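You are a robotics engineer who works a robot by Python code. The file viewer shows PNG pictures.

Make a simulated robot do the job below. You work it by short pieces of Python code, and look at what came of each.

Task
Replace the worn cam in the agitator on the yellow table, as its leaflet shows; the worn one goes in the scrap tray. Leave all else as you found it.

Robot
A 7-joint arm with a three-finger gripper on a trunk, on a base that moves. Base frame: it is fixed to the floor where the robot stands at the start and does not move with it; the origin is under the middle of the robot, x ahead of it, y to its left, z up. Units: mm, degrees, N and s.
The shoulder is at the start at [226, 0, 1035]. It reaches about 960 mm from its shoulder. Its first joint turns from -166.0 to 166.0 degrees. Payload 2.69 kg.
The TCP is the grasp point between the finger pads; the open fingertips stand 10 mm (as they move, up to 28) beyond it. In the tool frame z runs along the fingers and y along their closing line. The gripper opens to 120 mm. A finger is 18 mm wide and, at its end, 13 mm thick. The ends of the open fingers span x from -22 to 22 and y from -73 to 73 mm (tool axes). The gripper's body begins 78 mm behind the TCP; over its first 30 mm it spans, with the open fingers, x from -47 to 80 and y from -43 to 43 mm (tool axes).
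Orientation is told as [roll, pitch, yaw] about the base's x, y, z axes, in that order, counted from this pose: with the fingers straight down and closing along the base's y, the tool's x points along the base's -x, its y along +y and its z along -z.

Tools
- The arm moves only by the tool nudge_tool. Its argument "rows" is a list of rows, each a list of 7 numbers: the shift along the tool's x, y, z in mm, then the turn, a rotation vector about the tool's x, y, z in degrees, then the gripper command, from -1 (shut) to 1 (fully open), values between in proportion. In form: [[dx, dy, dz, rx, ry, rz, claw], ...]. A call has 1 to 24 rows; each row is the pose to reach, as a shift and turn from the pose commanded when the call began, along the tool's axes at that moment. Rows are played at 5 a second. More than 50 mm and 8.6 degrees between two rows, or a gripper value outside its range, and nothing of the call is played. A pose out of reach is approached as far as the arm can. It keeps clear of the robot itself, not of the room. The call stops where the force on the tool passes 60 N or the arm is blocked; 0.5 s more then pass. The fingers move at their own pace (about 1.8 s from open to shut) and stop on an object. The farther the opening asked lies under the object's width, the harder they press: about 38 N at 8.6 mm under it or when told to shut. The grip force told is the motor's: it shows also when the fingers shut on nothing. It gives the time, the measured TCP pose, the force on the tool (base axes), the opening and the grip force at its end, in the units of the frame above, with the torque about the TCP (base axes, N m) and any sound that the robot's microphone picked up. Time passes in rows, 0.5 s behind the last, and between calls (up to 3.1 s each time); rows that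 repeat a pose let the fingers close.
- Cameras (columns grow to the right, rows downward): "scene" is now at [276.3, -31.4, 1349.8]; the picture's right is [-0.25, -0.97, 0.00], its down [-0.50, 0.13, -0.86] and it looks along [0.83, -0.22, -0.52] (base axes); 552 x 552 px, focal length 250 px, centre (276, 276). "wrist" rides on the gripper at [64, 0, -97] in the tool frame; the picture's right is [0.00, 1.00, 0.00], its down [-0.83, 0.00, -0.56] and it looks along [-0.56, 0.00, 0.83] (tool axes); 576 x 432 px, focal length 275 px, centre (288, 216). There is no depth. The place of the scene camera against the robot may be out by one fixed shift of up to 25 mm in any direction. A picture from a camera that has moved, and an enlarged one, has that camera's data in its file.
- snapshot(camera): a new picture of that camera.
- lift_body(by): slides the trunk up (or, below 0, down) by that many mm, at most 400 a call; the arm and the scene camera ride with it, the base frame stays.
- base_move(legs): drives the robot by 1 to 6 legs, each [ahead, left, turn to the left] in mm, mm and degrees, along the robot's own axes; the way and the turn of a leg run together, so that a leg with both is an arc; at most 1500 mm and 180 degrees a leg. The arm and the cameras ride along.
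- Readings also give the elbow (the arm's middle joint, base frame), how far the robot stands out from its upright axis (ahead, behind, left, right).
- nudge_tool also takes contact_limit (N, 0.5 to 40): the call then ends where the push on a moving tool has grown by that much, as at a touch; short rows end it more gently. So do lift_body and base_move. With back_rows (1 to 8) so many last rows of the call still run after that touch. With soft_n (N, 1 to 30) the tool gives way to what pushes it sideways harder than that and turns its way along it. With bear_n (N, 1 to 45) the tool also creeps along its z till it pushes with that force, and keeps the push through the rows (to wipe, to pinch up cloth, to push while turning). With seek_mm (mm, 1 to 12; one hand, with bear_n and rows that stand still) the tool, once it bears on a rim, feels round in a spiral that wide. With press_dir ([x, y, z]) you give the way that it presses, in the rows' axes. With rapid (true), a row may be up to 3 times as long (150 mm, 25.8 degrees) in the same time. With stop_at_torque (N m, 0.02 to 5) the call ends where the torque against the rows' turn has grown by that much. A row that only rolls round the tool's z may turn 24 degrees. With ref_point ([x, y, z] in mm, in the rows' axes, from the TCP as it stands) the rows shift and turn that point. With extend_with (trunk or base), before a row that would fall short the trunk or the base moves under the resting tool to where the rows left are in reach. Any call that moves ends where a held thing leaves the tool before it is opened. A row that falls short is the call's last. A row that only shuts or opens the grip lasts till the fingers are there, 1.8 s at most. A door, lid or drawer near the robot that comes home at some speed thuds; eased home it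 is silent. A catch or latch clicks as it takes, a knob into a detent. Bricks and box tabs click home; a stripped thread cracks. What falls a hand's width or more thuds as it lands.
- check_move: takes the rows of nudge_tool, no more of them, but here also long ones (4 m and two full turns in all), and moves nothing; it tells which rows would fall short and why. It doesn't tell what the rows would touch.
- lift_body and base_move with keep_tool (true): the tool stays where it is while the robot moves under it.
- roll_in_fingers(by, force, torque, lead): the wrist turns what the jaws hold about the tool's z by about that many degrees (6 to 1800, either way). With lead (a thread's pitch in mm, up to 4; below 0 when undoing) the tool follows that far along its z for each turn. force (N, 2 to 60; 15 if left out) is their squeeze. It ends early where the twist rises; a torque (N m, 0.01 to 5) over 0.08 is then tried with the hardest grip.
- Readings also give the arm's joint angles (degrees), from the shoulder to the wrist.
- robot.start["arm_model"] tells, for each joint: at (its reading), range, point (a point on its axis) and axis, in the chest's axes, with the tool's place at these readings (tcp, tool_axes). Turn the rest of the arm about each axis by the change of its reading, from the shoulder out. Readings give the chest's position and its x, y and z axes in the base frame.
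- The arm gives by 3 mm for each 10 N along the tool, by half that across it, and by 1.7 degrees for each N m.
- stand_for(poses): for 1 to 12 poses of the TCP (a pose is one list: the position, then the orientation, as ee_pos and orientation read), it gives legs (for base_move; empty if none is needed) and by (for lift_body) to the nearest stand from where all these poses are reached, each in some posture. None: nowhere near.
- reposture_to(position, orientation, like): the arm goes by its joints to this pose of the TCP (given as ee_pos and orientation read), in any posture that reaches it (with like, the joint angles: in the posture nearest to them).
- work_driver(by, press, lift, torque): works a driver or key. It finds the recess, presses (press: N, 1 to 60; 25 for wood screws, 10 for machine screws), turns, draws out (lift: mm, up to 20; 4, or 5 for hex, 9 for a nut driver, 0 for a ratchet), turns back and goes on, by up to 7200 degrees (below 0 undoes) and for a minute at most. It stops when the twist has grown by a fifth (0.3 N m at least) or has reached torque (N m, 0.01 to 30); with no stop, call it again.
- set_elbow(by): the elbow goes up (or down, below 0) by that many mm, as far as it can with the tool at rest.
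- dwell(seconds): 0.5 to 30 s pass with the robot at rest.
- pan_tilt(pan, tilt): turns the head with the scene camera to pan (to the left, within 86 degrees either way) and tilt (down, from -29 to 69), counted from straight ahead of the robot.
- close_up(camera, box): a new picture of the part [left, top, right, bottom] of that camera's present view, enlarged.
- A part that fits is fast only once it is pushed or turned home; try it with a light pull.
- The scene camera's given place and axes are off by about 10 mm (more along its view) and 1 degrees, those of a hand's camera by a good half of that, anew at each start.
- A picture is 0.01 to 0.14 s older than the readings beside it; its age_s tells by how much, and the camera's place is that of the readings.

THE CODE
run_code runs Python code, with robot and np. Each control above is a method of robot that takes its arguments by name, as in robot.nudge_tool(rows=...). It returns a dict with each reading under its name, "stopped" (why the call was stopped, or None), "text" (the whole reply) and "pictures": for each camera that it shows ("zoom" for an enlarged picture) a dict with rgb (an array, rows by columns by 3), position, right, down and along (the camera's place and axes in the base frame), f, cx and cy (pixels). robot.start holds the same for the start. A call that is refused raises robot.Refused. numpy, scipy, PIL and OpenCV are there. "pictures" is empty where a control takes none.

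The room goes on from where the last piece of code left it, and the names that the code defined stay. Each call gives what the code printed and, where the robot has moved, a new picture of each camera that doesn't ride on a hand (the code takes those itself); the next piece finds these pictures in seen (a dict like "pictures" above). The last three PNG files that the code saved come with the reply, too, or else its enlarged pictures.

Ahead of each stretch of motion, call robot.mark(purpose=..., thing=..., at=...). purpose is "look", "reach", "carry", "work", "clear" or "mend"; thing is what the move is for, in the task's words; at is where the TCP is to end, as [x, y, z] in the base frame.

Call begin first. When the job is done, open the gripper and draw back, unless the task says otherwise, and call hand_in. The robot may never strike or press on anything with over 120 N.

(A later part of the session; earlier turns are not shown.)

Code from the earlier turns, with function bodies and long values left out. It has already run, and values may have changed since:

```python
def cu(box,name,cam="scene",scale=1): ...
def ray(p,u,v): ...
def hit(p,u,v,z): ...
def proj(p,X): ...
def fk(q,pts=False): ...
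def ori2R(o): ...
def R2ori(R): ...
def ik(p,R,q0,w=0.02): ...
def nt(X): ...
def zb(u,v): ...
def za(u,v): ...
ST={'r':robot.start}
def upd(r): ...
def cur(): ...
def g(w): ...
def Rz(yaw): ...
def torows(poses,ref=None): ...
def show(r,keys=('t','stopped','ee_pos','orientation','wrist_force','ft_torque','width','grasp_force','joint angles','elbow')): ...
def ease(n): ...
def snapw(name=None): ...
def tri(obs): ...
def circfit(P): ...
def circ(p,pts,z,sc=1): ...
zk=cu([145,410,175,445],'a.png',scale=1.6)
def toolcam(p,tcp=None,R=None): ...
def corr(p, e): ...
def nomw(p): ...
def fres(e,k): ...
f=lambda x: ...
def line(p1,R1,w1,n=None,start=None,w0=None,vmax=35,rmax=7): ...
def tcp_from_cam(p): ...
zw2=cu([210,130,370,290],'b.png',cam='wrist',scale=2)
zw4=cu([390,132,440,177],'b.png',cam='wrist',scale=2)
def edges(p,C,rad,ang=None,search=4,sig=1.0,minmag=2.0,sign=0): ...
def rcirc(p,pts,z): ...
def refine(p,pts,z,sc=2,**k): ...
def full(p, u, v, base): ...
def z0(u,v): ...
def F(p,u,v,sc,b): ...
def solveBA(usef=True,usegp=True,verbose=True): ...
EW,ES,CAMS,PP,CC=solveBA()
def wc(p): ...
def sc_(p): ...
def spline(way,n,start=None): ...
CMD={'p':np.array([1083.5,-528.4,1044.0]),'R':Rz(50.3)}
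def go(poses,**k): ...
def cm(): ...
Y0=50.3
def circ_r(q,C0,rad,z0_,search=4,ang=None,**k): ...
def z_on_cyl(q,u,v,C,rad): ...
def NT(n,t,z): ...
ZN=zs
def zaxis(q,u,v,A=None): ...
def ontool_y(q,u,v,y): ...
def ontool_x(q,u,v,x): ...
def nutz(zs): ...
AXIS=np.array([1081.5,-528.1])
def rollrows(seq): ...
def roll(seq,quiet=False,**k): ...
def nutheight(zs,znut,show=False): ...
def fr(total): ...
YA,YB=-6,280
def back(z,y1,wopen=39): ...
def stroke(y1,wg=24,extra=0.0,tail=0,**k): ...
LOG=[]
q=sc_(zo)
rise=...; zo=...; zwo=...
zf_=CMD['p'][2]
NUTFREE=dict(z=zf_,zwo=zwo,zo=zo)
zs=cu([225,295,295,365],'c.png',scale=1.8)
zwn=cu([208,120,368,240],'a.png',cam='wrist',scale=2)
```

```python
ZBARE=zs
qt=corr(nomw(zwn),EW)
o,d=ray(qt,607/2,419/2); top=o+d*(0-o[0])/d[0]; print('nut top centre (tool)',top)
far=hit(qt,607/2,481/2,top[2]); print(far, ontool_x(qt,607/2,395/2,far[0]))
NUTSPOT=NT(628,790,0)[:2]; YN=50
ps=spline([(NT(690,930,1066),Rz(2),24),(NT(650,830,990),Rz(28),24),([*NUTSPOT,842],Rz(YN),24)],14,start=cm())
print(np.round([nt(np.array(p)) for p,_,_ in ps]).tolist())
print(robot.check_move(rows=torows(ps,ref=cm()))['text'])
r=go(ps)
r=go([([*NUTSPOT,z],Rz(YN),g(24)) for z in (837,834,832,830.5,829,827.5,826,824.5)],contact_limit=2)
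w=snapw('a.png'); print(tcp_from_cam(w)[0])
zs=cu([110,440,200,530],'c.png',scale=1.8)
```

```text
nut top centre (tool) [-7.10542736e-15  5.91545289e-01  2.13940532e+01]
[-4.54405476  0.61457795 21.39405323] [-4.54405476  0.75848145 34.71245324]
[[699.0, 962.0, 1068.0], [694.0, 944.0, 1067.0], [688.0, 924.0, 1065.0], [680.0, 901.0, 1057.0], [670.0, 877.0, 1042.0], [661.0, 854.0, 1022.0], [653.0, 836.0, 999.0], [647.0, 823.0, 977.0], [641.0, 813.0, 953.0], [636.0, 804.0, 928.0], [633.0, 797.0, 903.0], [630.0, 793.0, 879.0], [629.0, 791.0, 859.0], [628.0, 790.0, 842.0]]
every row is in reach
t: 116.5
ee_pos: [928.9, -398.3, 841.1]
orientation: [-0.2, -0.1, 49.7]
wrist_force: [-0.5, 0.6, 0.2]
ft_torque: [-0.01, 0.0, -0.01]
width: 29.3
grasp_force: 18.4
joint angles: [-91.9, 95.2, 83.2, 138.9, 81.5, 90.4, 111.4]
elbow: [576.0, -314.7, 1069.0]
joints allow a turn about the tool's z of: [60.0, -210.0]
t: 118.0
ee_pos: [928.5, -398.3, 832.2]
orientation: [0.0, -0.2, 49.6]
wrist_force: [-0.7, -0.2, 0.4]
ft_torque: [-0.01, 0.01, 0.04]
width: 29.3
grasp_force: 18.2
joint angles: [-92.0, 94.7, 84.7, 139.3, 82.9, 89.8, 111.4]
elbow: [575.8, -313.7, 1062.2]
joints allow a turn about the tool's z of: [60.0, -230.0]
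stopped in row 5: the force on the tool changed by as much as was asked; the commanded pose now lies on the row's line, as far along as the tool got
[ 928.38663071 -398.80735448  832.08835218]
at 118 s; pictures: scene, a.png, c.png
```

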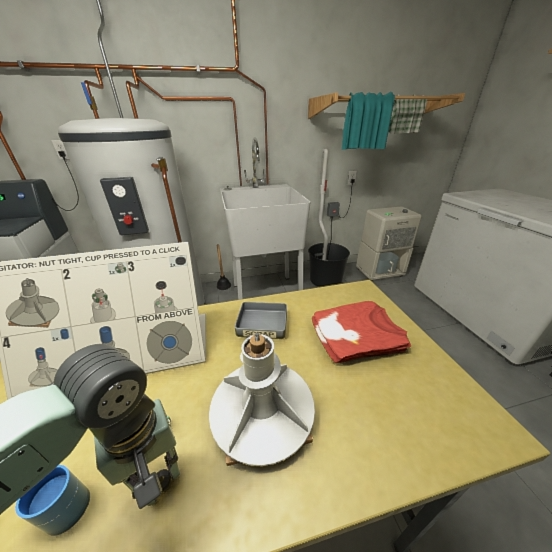

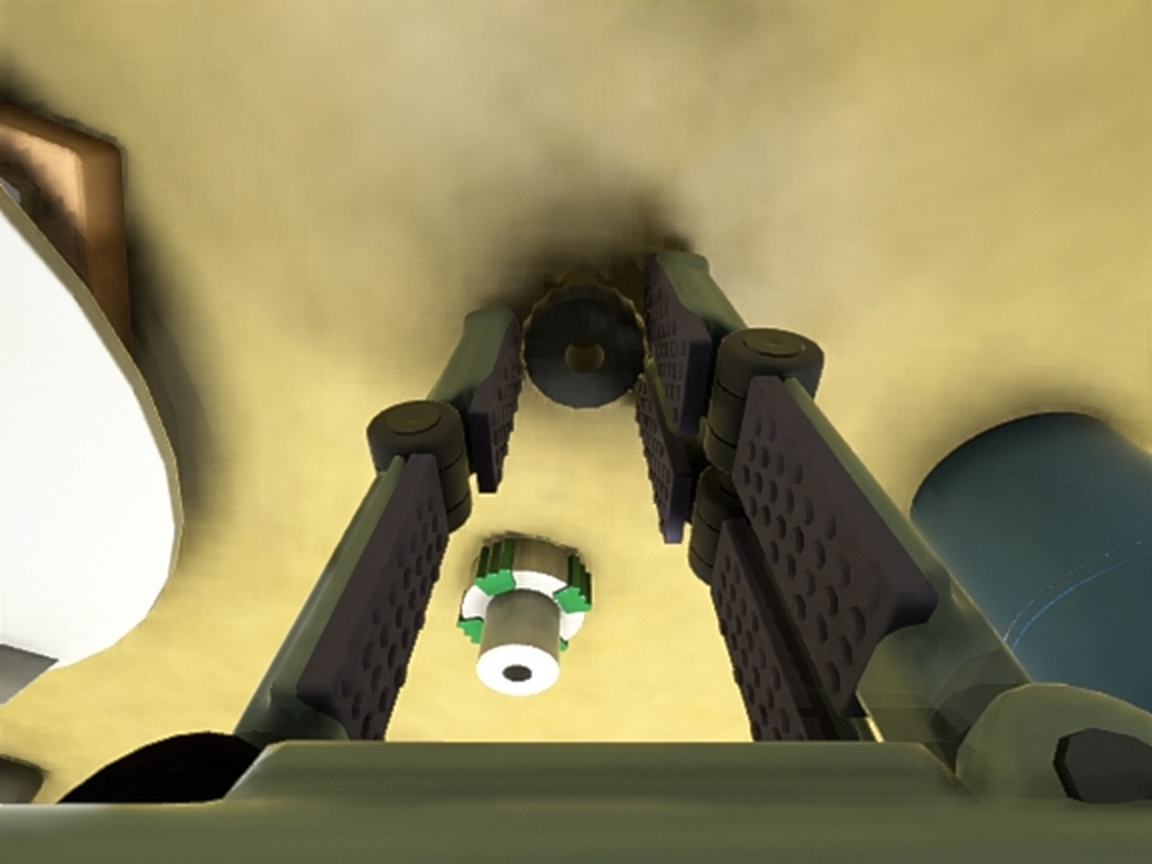

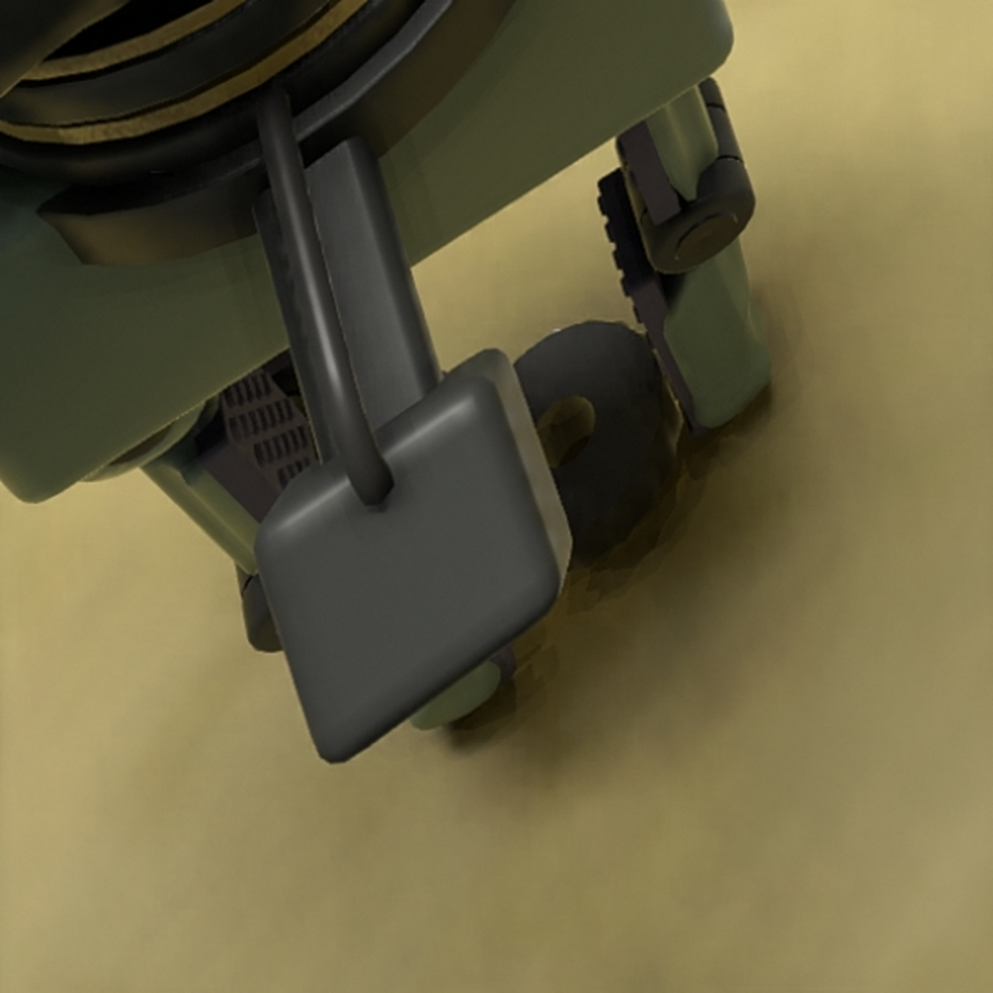

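```python
NUTDOWN=dict(w=w)
znc=cu([215,255,311,355],'b.png',cam='wrist',scale=2)
def ang(X,C): return np.degrees(np.arctan2(X[1]-C[1],X[0]-C[0]))
# worn cam: inner corners of the dogs' top faces
for name,q,sc,prs in [('ZN',sc_(ZN),1.8,[((355,402),(365,468)),((446,503),(530,489)),((582,418),(570,362))]),
                      ('wrist',wc(NUTFREE['zwo']),2,[((457,106),(560,33)),((708,66),(775,165))]),
                      ('wristgrip',wc(NUTFREE['zw']),2,[((452,104),(554,33)),((704,63),(770,164))])]:
    for a,b in prs:
        A=hit(q,a[0]/sc,a[1]/sc,992); B=hit(q,b[0]/sc,b[1]/sc,992); M=(A+B)/2
        print(name,'mid',round(ang(M,AXIS)%90,1),'edge',round(ang(B,A)%90,1),'r',np.linalg.norm(M[:2]-AXIS).round(1),np.linalg.norm(A-B).round(1))
NC=np.array([1000.2,-343.4])
for name,q,sc,prs in [('zw4',wc(zw4),2,[((447,322),(572,271)),((364,455),(393,558))]),('zk',sc_(zk),1.6,[((240,545),(329,609)),((493,562),(597,441))])]:
    for a,b in prs:
        A=hit(q,a[0]/sc,a[1]/sc,815); B=hit(q,b[0]/sc,b[1]/sc,815); M=(A+B)/2
        print(name,'mid',round(ang(M,NC)%90,1),'edge',round(ang(B,A)%90,1),'r',np.linalg.norm(M[:2]-NC).round(1),np.linalg.norm(A-B).round(1))
CMD['p'],CMD['R']=np.r_[NUTSPOT,831.7],Rz(YN)
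robot.mark(purpose="clear",thing="nut",at=[*NUTSPOT,870])
r=go([([*NUTSPOT,831.7],Rz(YN),g(42)),([*NUTSPOT,845],Rz(YN),g(42)),([*NUTSPOT,872],Rz(YN),g(42))])
NUTDOWN['after']=cu([208,100,368,220],'c.png',cam='wrist',scale=2)
robot.mark(purpose="reach",thing="worn cam",at=[*AXIS,1028])
ps=spline([(NT(648,825,990),Rz(YN),40),(NT(690,925,1072),Rz(Y0),38),([*AXIS,1062],Rz(Y0),38),([*AXIS,1029],Rz(Y0),38)],16,start=cm())
print(np.round([nt(np.array(p)) for p,_,_ in ps]).tolist())
```

```text
ZN mid 30.9 edge 25.9 r 12.2 10.1
ZN mid 31.3 edge 25.6 r 13.3 9.7
ZN mid 27.0 edge 25.6 r 13.7 8.8
wrist mid 29.5 edge 28.5 r 13.9 9.7
wrist mid 31.6 edge 29.4 r 12.5 9.5
wristgrip mid 29.6 edge 28.0 r 13.9 9.5
wristgrip mid 31.8 edge 28.4 r 12.6 9.5
zw4 mid 73.1 edge 75.1 r 14.0 9.8
zw4 mid 71.5 edge 76.5 r 12.7 9.8
zk mid 76.3 edge 76.3 r 12.4 9.8
zk mid 78.9 edge 76.5 r 13.2 9.9
t: 119.3
ee_pos: [928.6, -396.9, 872.4]
orientation: [0.0, -0.2, 49.6]
wrist_force: [0.5, 0.6, 0.1]
ft_torque: [-0.02, 0.02, 0.0]
width: 42.4
grasp_force: 0.0
joint angles: [-92.0, 97.2, 78.2, 137.9, 76.6, 92.4, 112.0]
elbow: [576.7, -318.0, 1083.5]
joints allow a turn about the tool's z of: [60.0, -130.0]
[[629.0, 791.0, 886.0], [631.0, 794.0, 904.0], [634.0, 798.0, 923.0], [637.0, 805.0, 945.0], [642.0, 813.0, 966.0], [647.0, 823.0, 987.0], [653.0, 836.0, 1007.0], [662.0, 853.0, 1029.0], [671.0, 874.0, 1049.0], [680.0, 897.0, 1064.0], [688.0, 919.0, 1072.0], [695.0, 943.0, 1071.0], [701.0, 969.0, 1067.0], [703.0, 977.0, 1060.0], [703.0, 977.0, 1045.0], [703.0, 977.0, 1029.0]]
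at 119 s; pictures: scene, b.png, c.png
```

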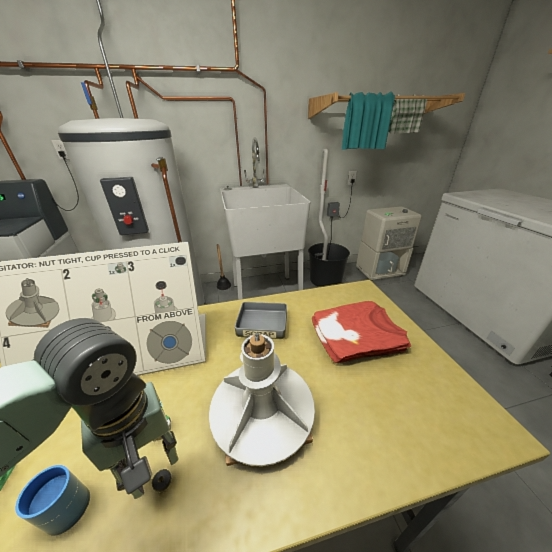

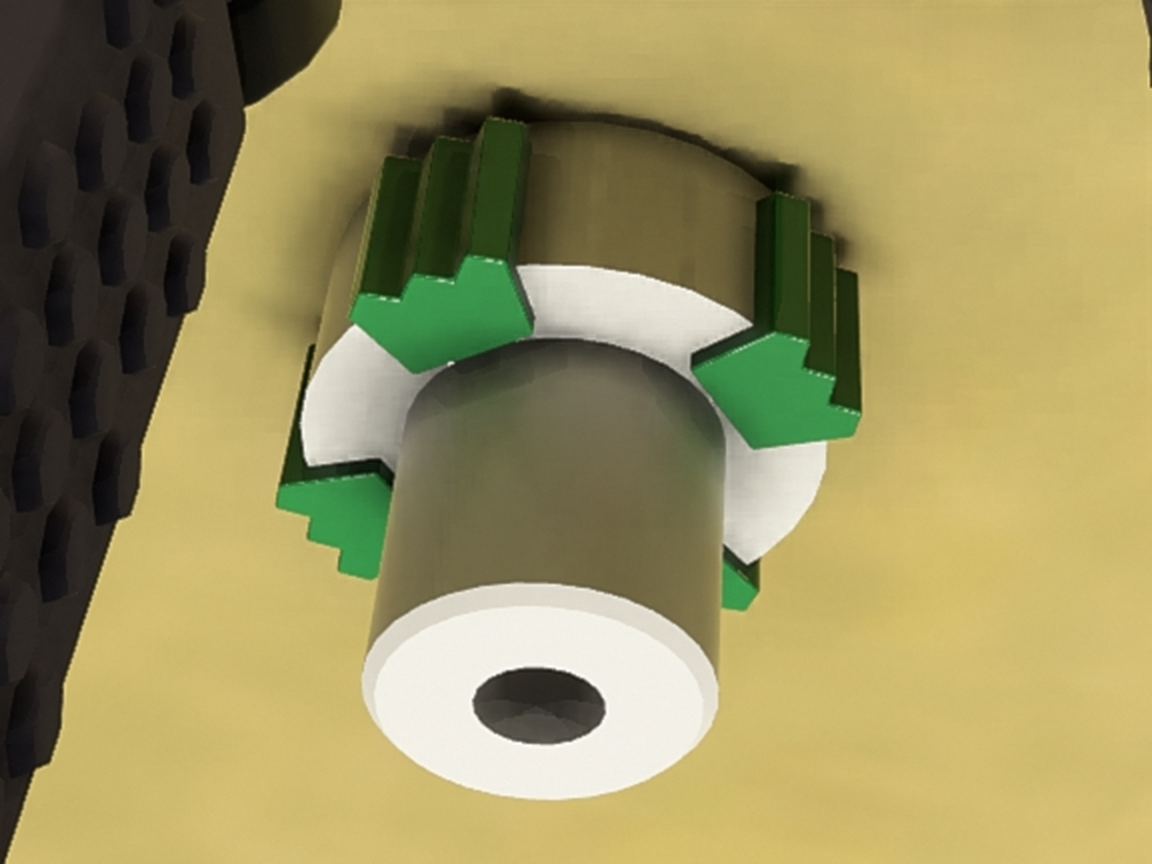

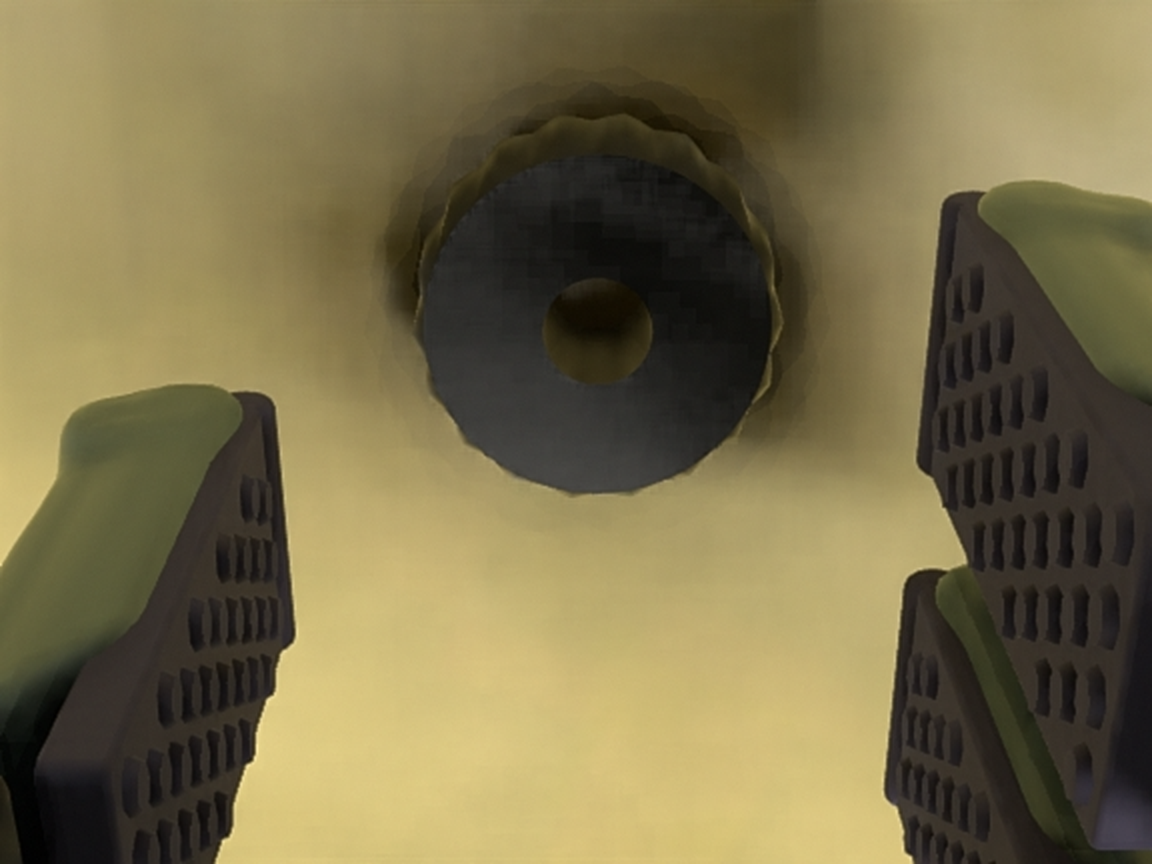

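```python
ps=spline([(NT(648,825,990),Rz(YN),40),(NT(690,925,1072),Rz(Y0),38),([*AXIS,1062],Rz(Y0),38),([*AXIS,1031],Rz(Y0),38)],16,start=cm())
r=go(ps)
w=snapw(); t_,R_=tcp_from_cam(w); print(t_,R2ori(R_))
zn=cu([208,120,368,240],'a.png',cam='wrist',scale=2)
zs=cu([225,310,295,380],'c.png',scale=1.8)
```

```text
t: 122.9
ee_pos: [1080.8, -528.3, 1030.0]
orientation: [0.1, -0.2, 50.2]
wrist_force: [0.0, 0.9, -0.3]
ft_torque: [0.0, 0.02, 0.02]
width: 38.1
grasp_force: 0.0
joint angles: [-55.6, 114.2, 65.8, 116.5, 57.5, 98.8, 89.6]
elbow: [791.5, -322.5, 1192.6]
joints allow a turn about the tool's z of: [90.0, -260.0]
[1081.93717998 -528.39977457 1031.02490137] [ 0.12090355 -0.20061693 50.53414581]
at 123 s; pictures: scene, a.png, c.png
```

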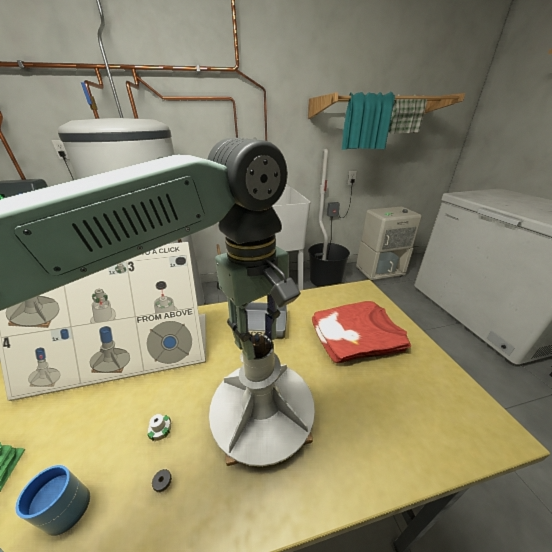

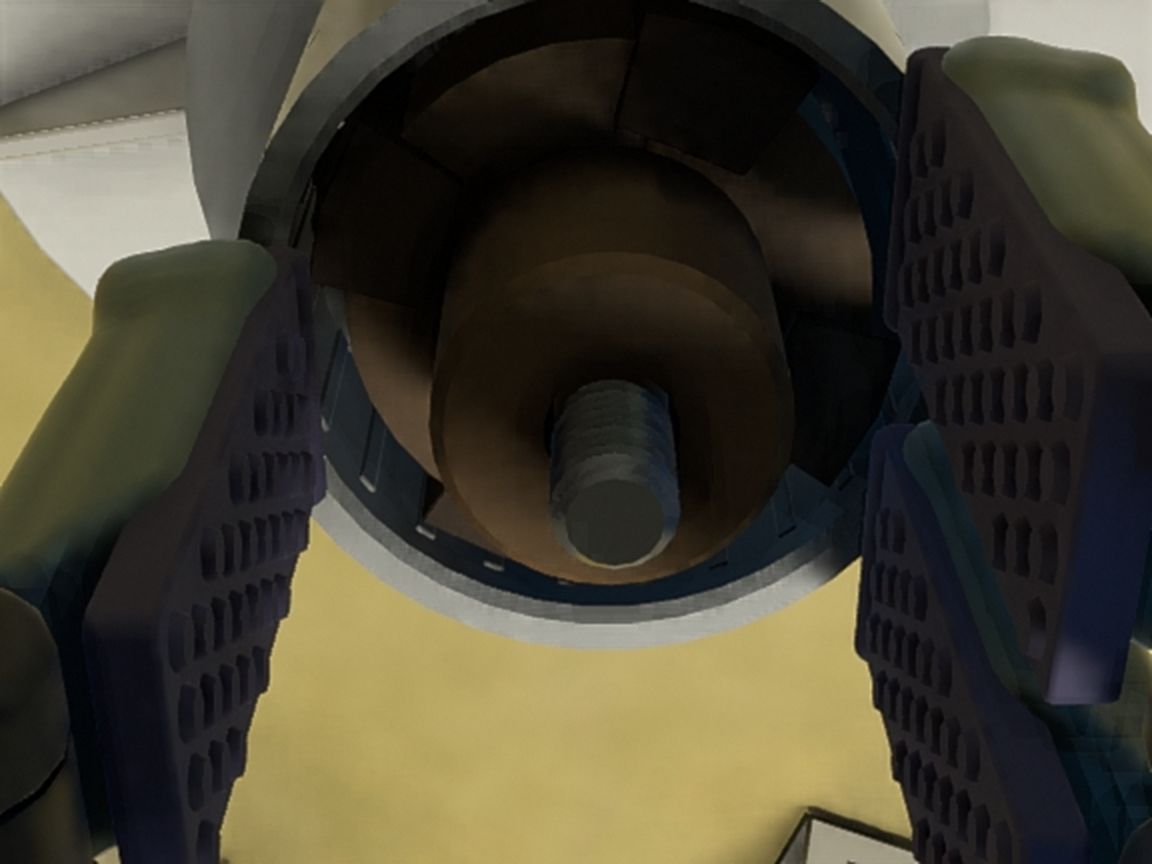

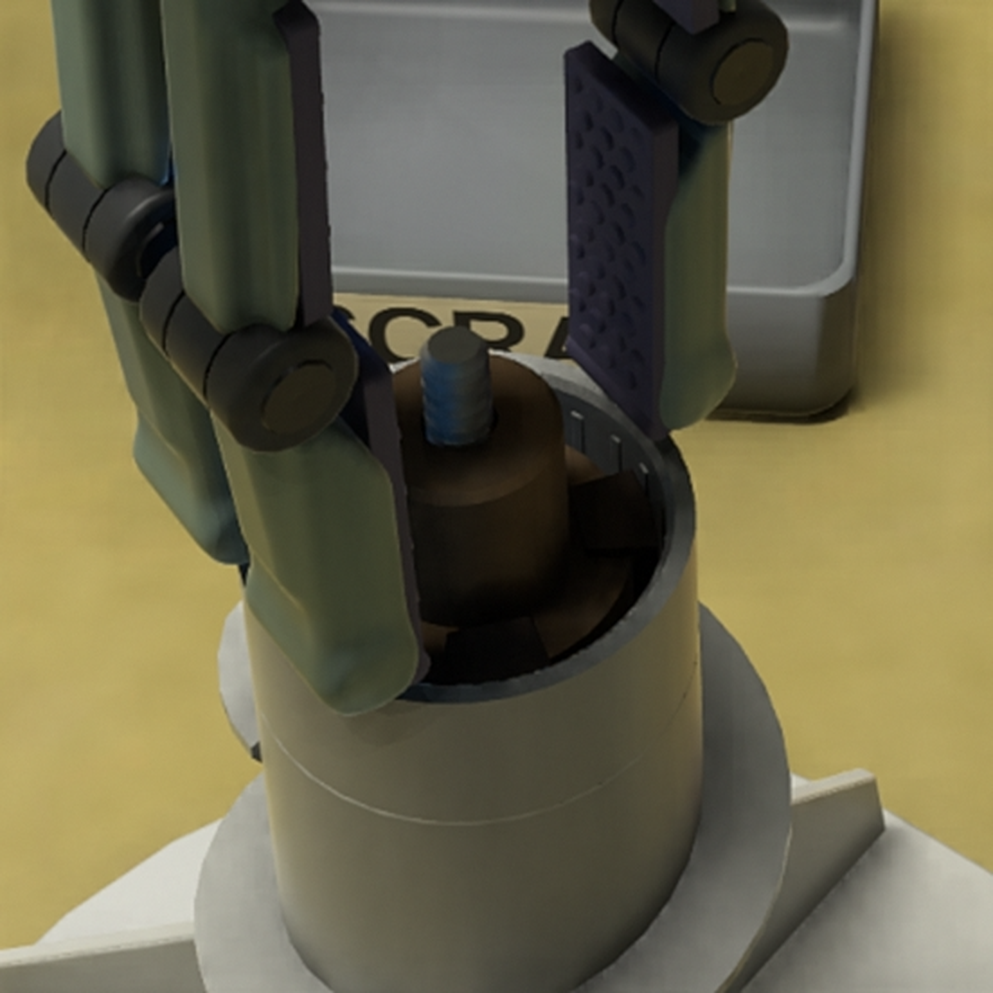

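```python
q=wc(zn); print('stud',zaxis(q,616/2,520/2),'hub',zaxis(q,612/2,415/2), hit(q,616/2,520/2,1023.7))
STUDREF=dict(zn=zn,w=w)
P=np.r_[AXIS+[-0.25,0.2],1028.5]
r=go([(P,Rz(Y0),g(32)),(P,Rz(Y0),g(18)),(P,Rz(Y0),g(18)),(P,Rz(Y0),g(18))])
w=snapw(); print(tcp_from_cam(w)[0],R2ori(tcp_from_cam(w)[1]))
OLDGRIP=dict(w=w,zn=cu([208,120,368,240],'b.png',cam='wrist',scale=2),P=P.copy())
robot.mark(purpose="carry",thing="worn cam",at=[*NT(985,1040,850)])
r=go([(P+[0,0,d],Rz(Y0),g(18)) for d in (3,8,13,18,23,28,33,38,43,48,53,58)],contact_limit=15)
w=snapw(); print(tcp_from_cam(w)[0],R2ori(tcp_from_cam(w)[1]))
zn=cu([208,80,368,240],'a.png',cam='wrist',scale=2)
zs=cu([215,295,305,385],'c.png',scale=1.8)
```

```text
stud [1081.13016257 -527.81825479 1023.4706419 ] hub [1081.15077357 -527.83370768 1009.32632115] [1081.05327345 -527.91918454 1023.7       ]
t: 124.0
ee_pos: [1081.9, -527.6, 1029.5]
orientation: [0.0, -0.2, 50.2]
wrist_force: [0.1, 1.0, 2.9]
mean force: [0.0, 0.32, 2.41]
ft_torque: [0.01, -0.01, 0.02]
width: 22.3
grasp_force: 14.3
joint angles: [-55.7, 114.1, 65.8, 116.6, 57.6, 98.8, 89.7]
elbow: [790.5, -321.4, 1188.8]
joints allow a turn about the tool's z of: [90.0, -260.0]
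[1082.13345429 -527.92635518 1030.48503405] [-3.84209581e-02 -2.54301722e-01  5.04990636e+01]
t: 126.8
ee_pos: [1083.3, -528.5, 1086.1]
orientation: [0.0, -0.2, 50.2]
wrist_force: [-0.5, -0.2, 0.0]
ft_torque: [0.02, 0.02, -0.01]
width: 22.3
grasp_force: 15.3
joint angles: [-54.8, 117.4, 61.0, 109.9, 53.4, 104.4, 91.2]
elbow: [796.4, -332.9, 1211.6]
joints allow a turn about the tool's z of: [80.0, -260.0]
[1082.53744169 -528.25327454 1087.67930043] [-0.07549374 -0.16010389 50.54908912]
at 127 s; pictures: scene, b.png, a.png, c.png
```

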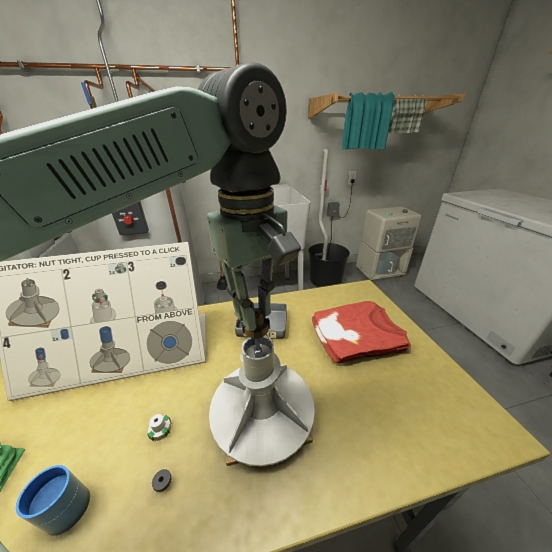

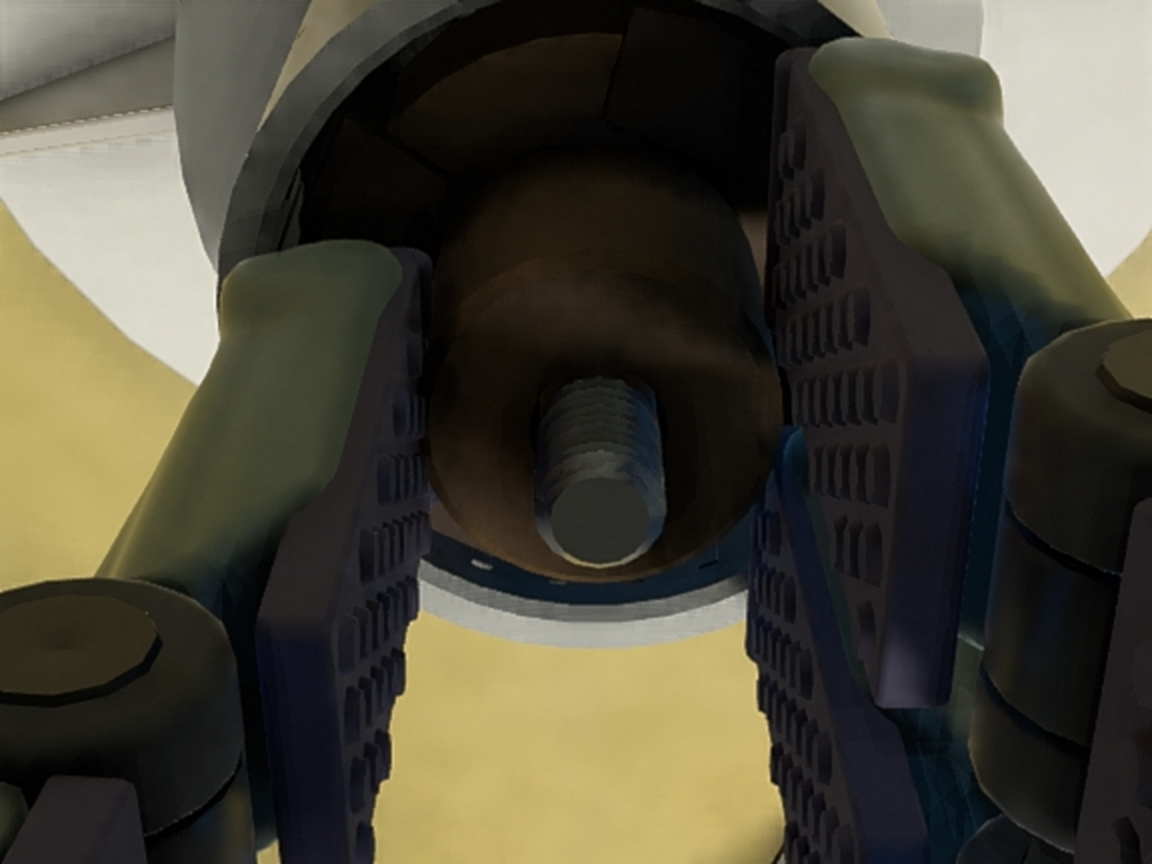

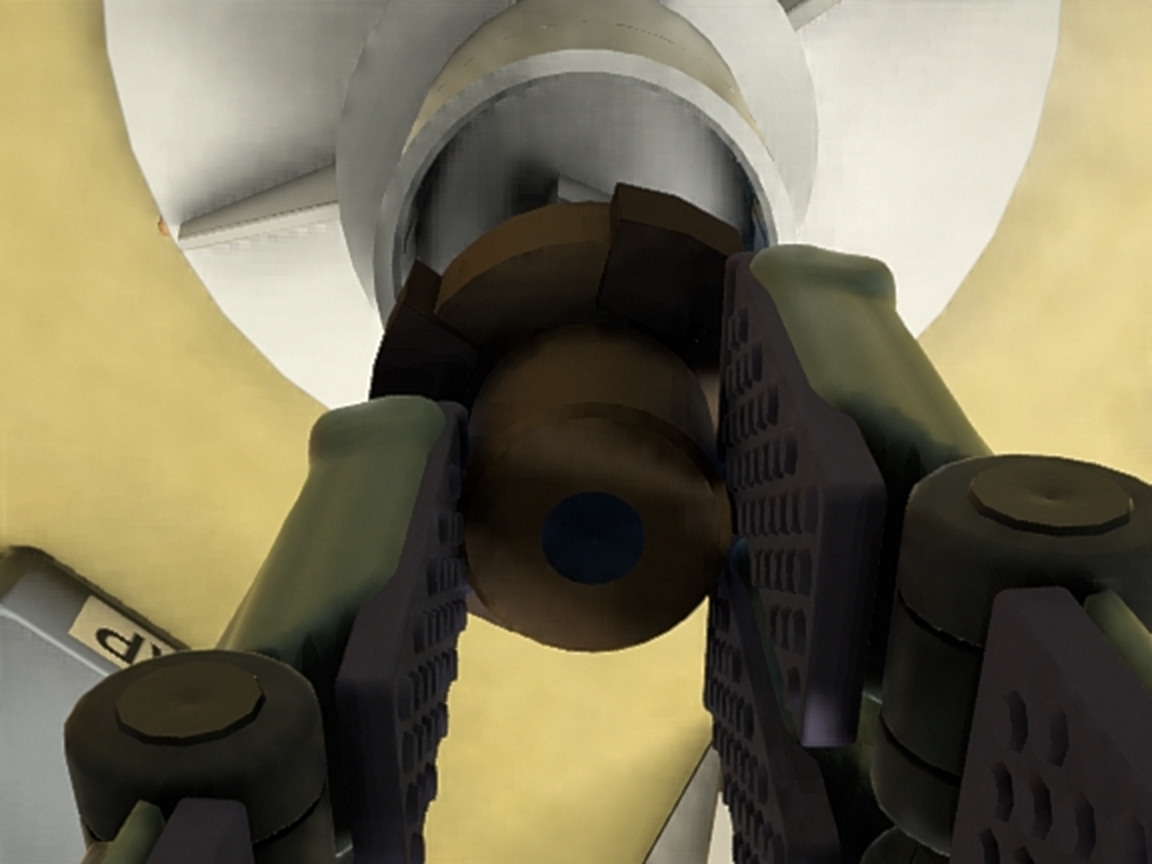

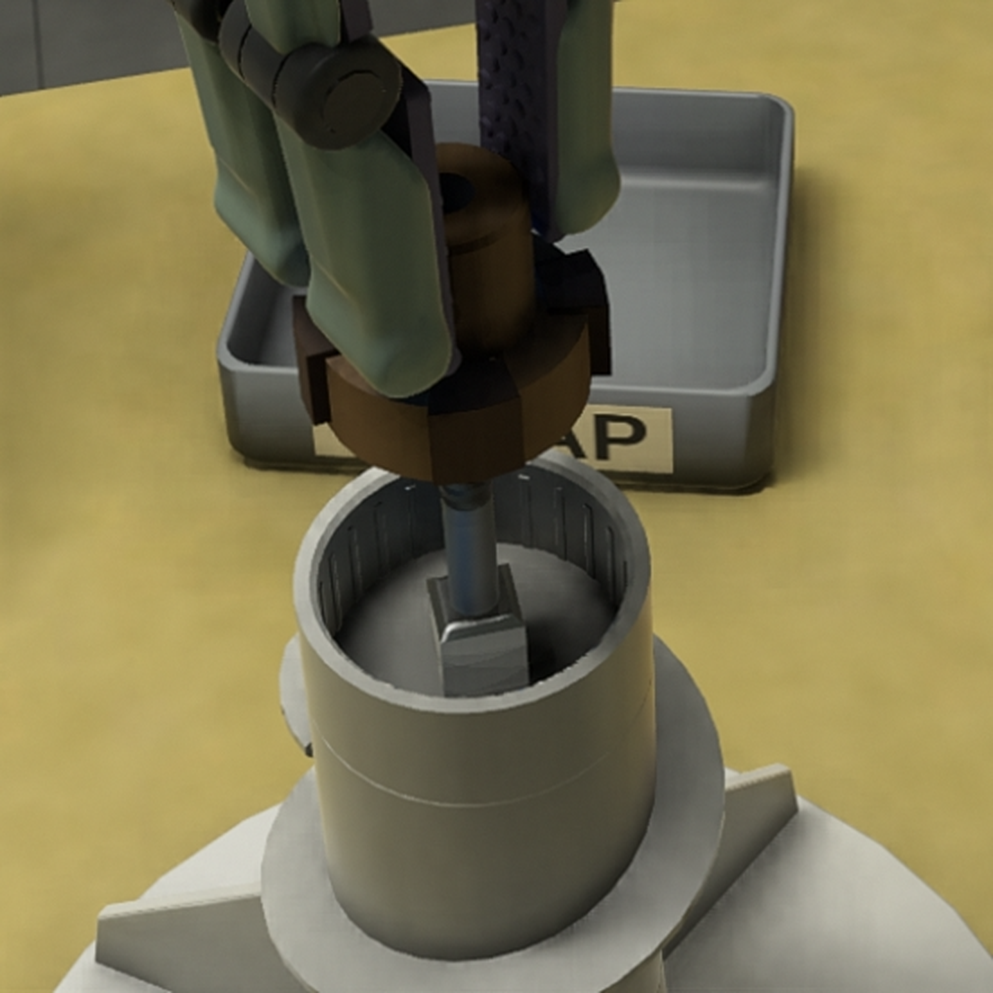

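```python
ZSQ=zs; OLDGRIP['free']=zn
q=CAMS['W1']; q2=wc(zw2)
print(tri([(q,342/2,345/2),(q2,425/2,555/2)]),tri([(q,197/2,337/2),(q2,232/2,742/2)]))
cs_=[hit(q,u/2,v/2,829) for u,v in [(143,158),(316,165),(342,346),(197,337)]]
print([nt(c) for c in cs_]); TC=np.mean(cs_,0); print(TC,nt(TC))
r=ST['r']; chest=np.array(r['chest position']); CA=np.array(r['chest axes']).T
def armclear(q):
    p,T,Pn=fk(q,True); Wd=lambda X: chest+CA@X
    pts=[Wd(Pn[1]),Wd(Pn[3]),Wd(Pn[5])]
    d=1e9
    for a,b in zip(pts[:-1],pts[1:]):
        for s in np.linspace(0,1,30):
            X=a+(b-a)*s; zz=np.clip(X[2],850,1024); d=min(d,np.linalg.norm(X-np.r_[AXIS,zz]))
    return round(d),nt(pts[1]),nt(pts[2])
for tgt in [NT(965,1035,853),NT(980,1045,853),np.r_[TC[:2],853]]:
    ps=spline([(NT(790,995,1080),Rz(45),18),(NT(940,1030,960),Rz(35),18),(tgt,Rz(30),18)],14,start=cm())
    print(robot.check_move(rows=torows(ps,ref=cm()))['text'])
    qq=np.array(r['joint angles'])
    for p,R,c in ps:
        qq,e=ik(CA.T@(p-chest),CA.T@R,qq)
    print(qq.round(),round(e,1),armclear(qq))
```

```text
(array([1266.75096374, -397.81462318,  840.05637012]), [1.0, 1.0]) (array([1390.89068572, -370.12674268,  824.23624298]), [1.2, 1.2])
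[array([1000., 1112.,  829.]), array([ 884., 1077.,  829.]), array([934., 946., 829.]), array([1048.,  984.,  829.])]
[1338.55784609 -450.11318385  829.        ] [ 966. 1030.  829.]
every row is in reach
[-21.  97.  92.  66.  83.  91. 134.] 0.0 (130, array([ 682.,  811., 1075.]), array([ 965., 1035., 1088.]))
every row is in reach
[-18.  97.  92.  59.  83.  92. 137.] 0.0 (120, array([ 687.,  833., 1073.]), array([ 980., 1045., 1088.]))
every row is in reach
[-22.  97.  92.  65.  83.  91. 135.] 0.0 (132, array([ 681.,  808., 1075.]), array([ 966., 1030., 1088.]))
at 127 s; pictures: scene
```

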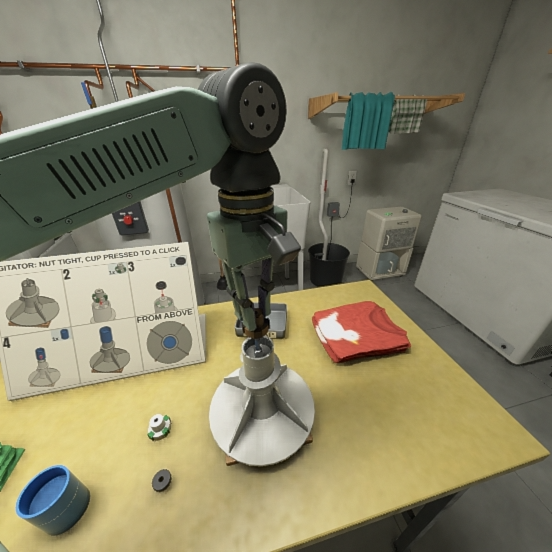

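```python
TP=np.array([1337.,-451.]); YT=45
robot.mark(purpose="carry",thing="worn cam",at=[*TP,855])
ps=spline([(NT(790,995,1084),Rz(49),18),(NT(935,1026,985),Rz(46),18),([*TP,870],Rz(YT),18)],14,start=cm())
r=go(ps)
w=snapw('a.png')
```

```text
t: 130.0
ee_pos: [1336.9, -451.2, 869.8]
orientation: [0.1, 0.0, 44.7]
wrist_force: [-0.6, 0.0, 0.0]
ft_torque: [0.0, 0.02, 0.03]
width: 22.3
grasp_force: 14.4
joint angles: [-22.0, 99.2, 91.9, 66.0, 80.9, 92.1, 119.9]
elbow: [981.7, -388.3, 1085.8]
joints allow a turn about the tool's z of: [50.0, -300.0]
at 130 s; pictures: scene, a.png
```

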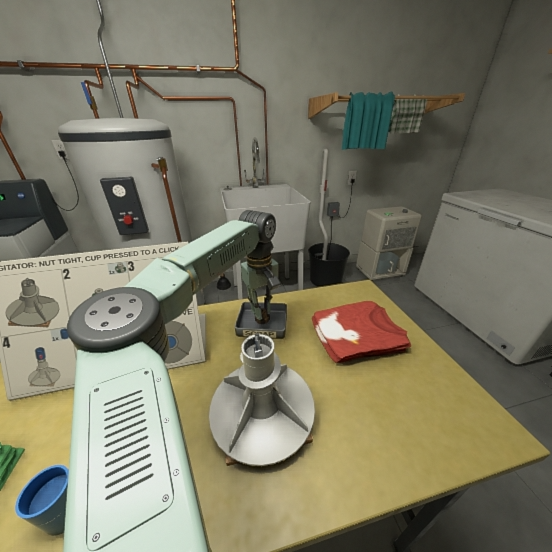

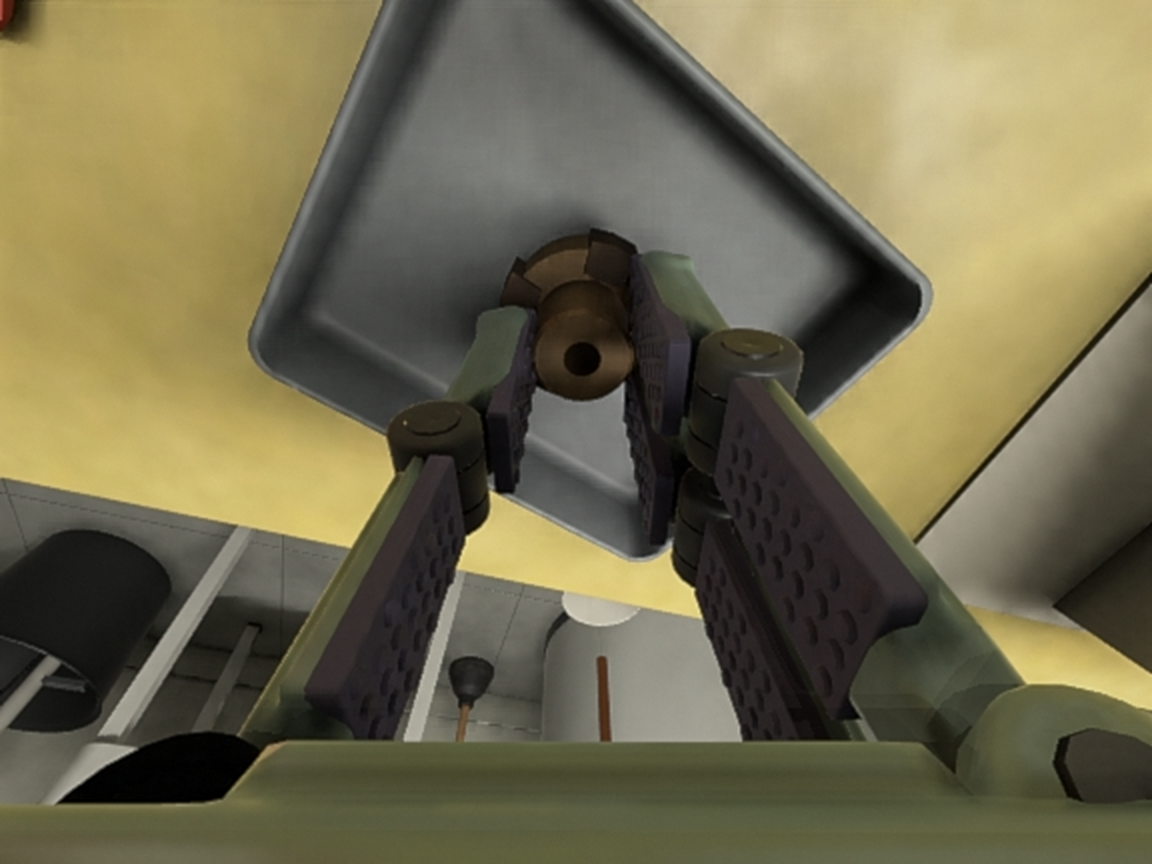

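```python
r=go([([*TP,z],Rz(YT),g(18)) for z in (865,861,858.5,857,855.5,854,852.5,851,849.5)],contact_limit=2)
print(tcp_from_cam(snapw())[0])
assert r['stopped']
z=CMD['p'][2]; CMD['p'],CMD['R']=np.r_[TP,z],Rz(YT)
robot.mark(purpose="clear",thing="worn cam",at=[*TP,900])
r=go([([*TP,z],Rz(YT),g(38)),([*TP,z+14],Rz(YT),g(38)),([*TP,z+42],Rz(YT),g(38))])
w=snapw('b.png')
YK=97.3
robot.mark(purpose="reach",thing="new cam",at=[*NC,853])
ps=spline([(NT(945,1010,960),Rz(48),38),(NT(835,905,1005),Rz(68),38),(NT(728,790,950),Rz(93),38),([*NC,880],Rz(YK),38)],15,start=cm())
print(np.round([nt(np.array(p)) for p,_,_ in ps]).tolist())
print(robot.check_move(rows=torows(ps,ref=cm()))['text'])
r=go(ps)
w=snapw(); t_,R_=tcp_from_cam(w); print(t_,R2ori(R_))
zn=cu([208,100,368,220],'a.png',cam='wrist',scale=2)
zs=cu([235,295,290,375],'c.png',scale=1.8)
```

```text
t: 131.5
ee_pos: [1335.8, -452.4, 857.5]
orientation: [0.1, 0.0, 44.8]
wrist_force: [-0.6, 0.0, -0.3]
ft_torque: [-0.02, 0.0, 0.0]
width: 22.3
grasp_force: 14.8
joint angles: [-22.1, 98.4, 92.5, 66.3, 81.4, 91.2, 119.6]
elbow: [981.4, -390.3, 1080.1]
joints allow a turn about the tool's z of: [50.0, -300.0]
stopped in row 5: the force on the tool changed by as much as was asked; the commanded pose now lies on the row's line, as far along as the tool got
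[1335.95790303 -453.18241727  858.58439015]
t: 133.0
ee_pos: [1336.9, -450.9, 899.5]
orientation: [0.1, 0.0, 44.7]
wrist_force: [-0.7, 0.3, -0.6]
ft_torque: [-0.05, -0.02, 0.01]
width: 37.8
grasp_force: 0.1
joint angles: [-21.4, 101.4, 90.6, 64.2, 79.5, 94.5, 120.6]
elbow: [983.2, -396.1, 1099.5]
joints allow a turn about the tool's z of: [50.0, -300.0]
[[961.0, 1026.0, 920.0], [954.0, 1019.0, 943.0], [943.0, 1008.0, 962.0], [926.0, 992.0, 976.0], [902.0, 969.0, 989.0], [873.0, 942.0, 999.0], [844.0, 914.0, 1005.0], [816.0, 886.0, 1003.0], [786.0, 855.0, 995.0], [759.0, 826.0, 981.0], [738.0, 803.0, 966.0], [728.0, 790.0, 949.0], [722.0, 782.0, 927.0], [719.0, 777.0, 901.0], [719.0, 776.0, 880.0]]
every row is in reach
t: 136.5
ee_pos: [1002.1, -343.8, 880.5]
orientation: [-0.1, 0.1, 96.9]
wrist_force: [0.7, 0.2, -0.4]
ft_torque: [0.02, 0.03, -0.01]
width: 37.8
grasp_force: 0.0
joint angles: [-81.3, 103.4, 83.7, 121.3, 75.2, 88.2, 71.0]
elbow: [641.1, -298.2, 1118.1]
joints allow a turn about the tool's z of: [100.0, -90.0]
[1001.45295788 -343.017606    881.18976592] [2.58538367e-02 1.88691434e-01 9.71295986e+01]
at 136 s; pictures: scene, b.png, a.png, c.png
```

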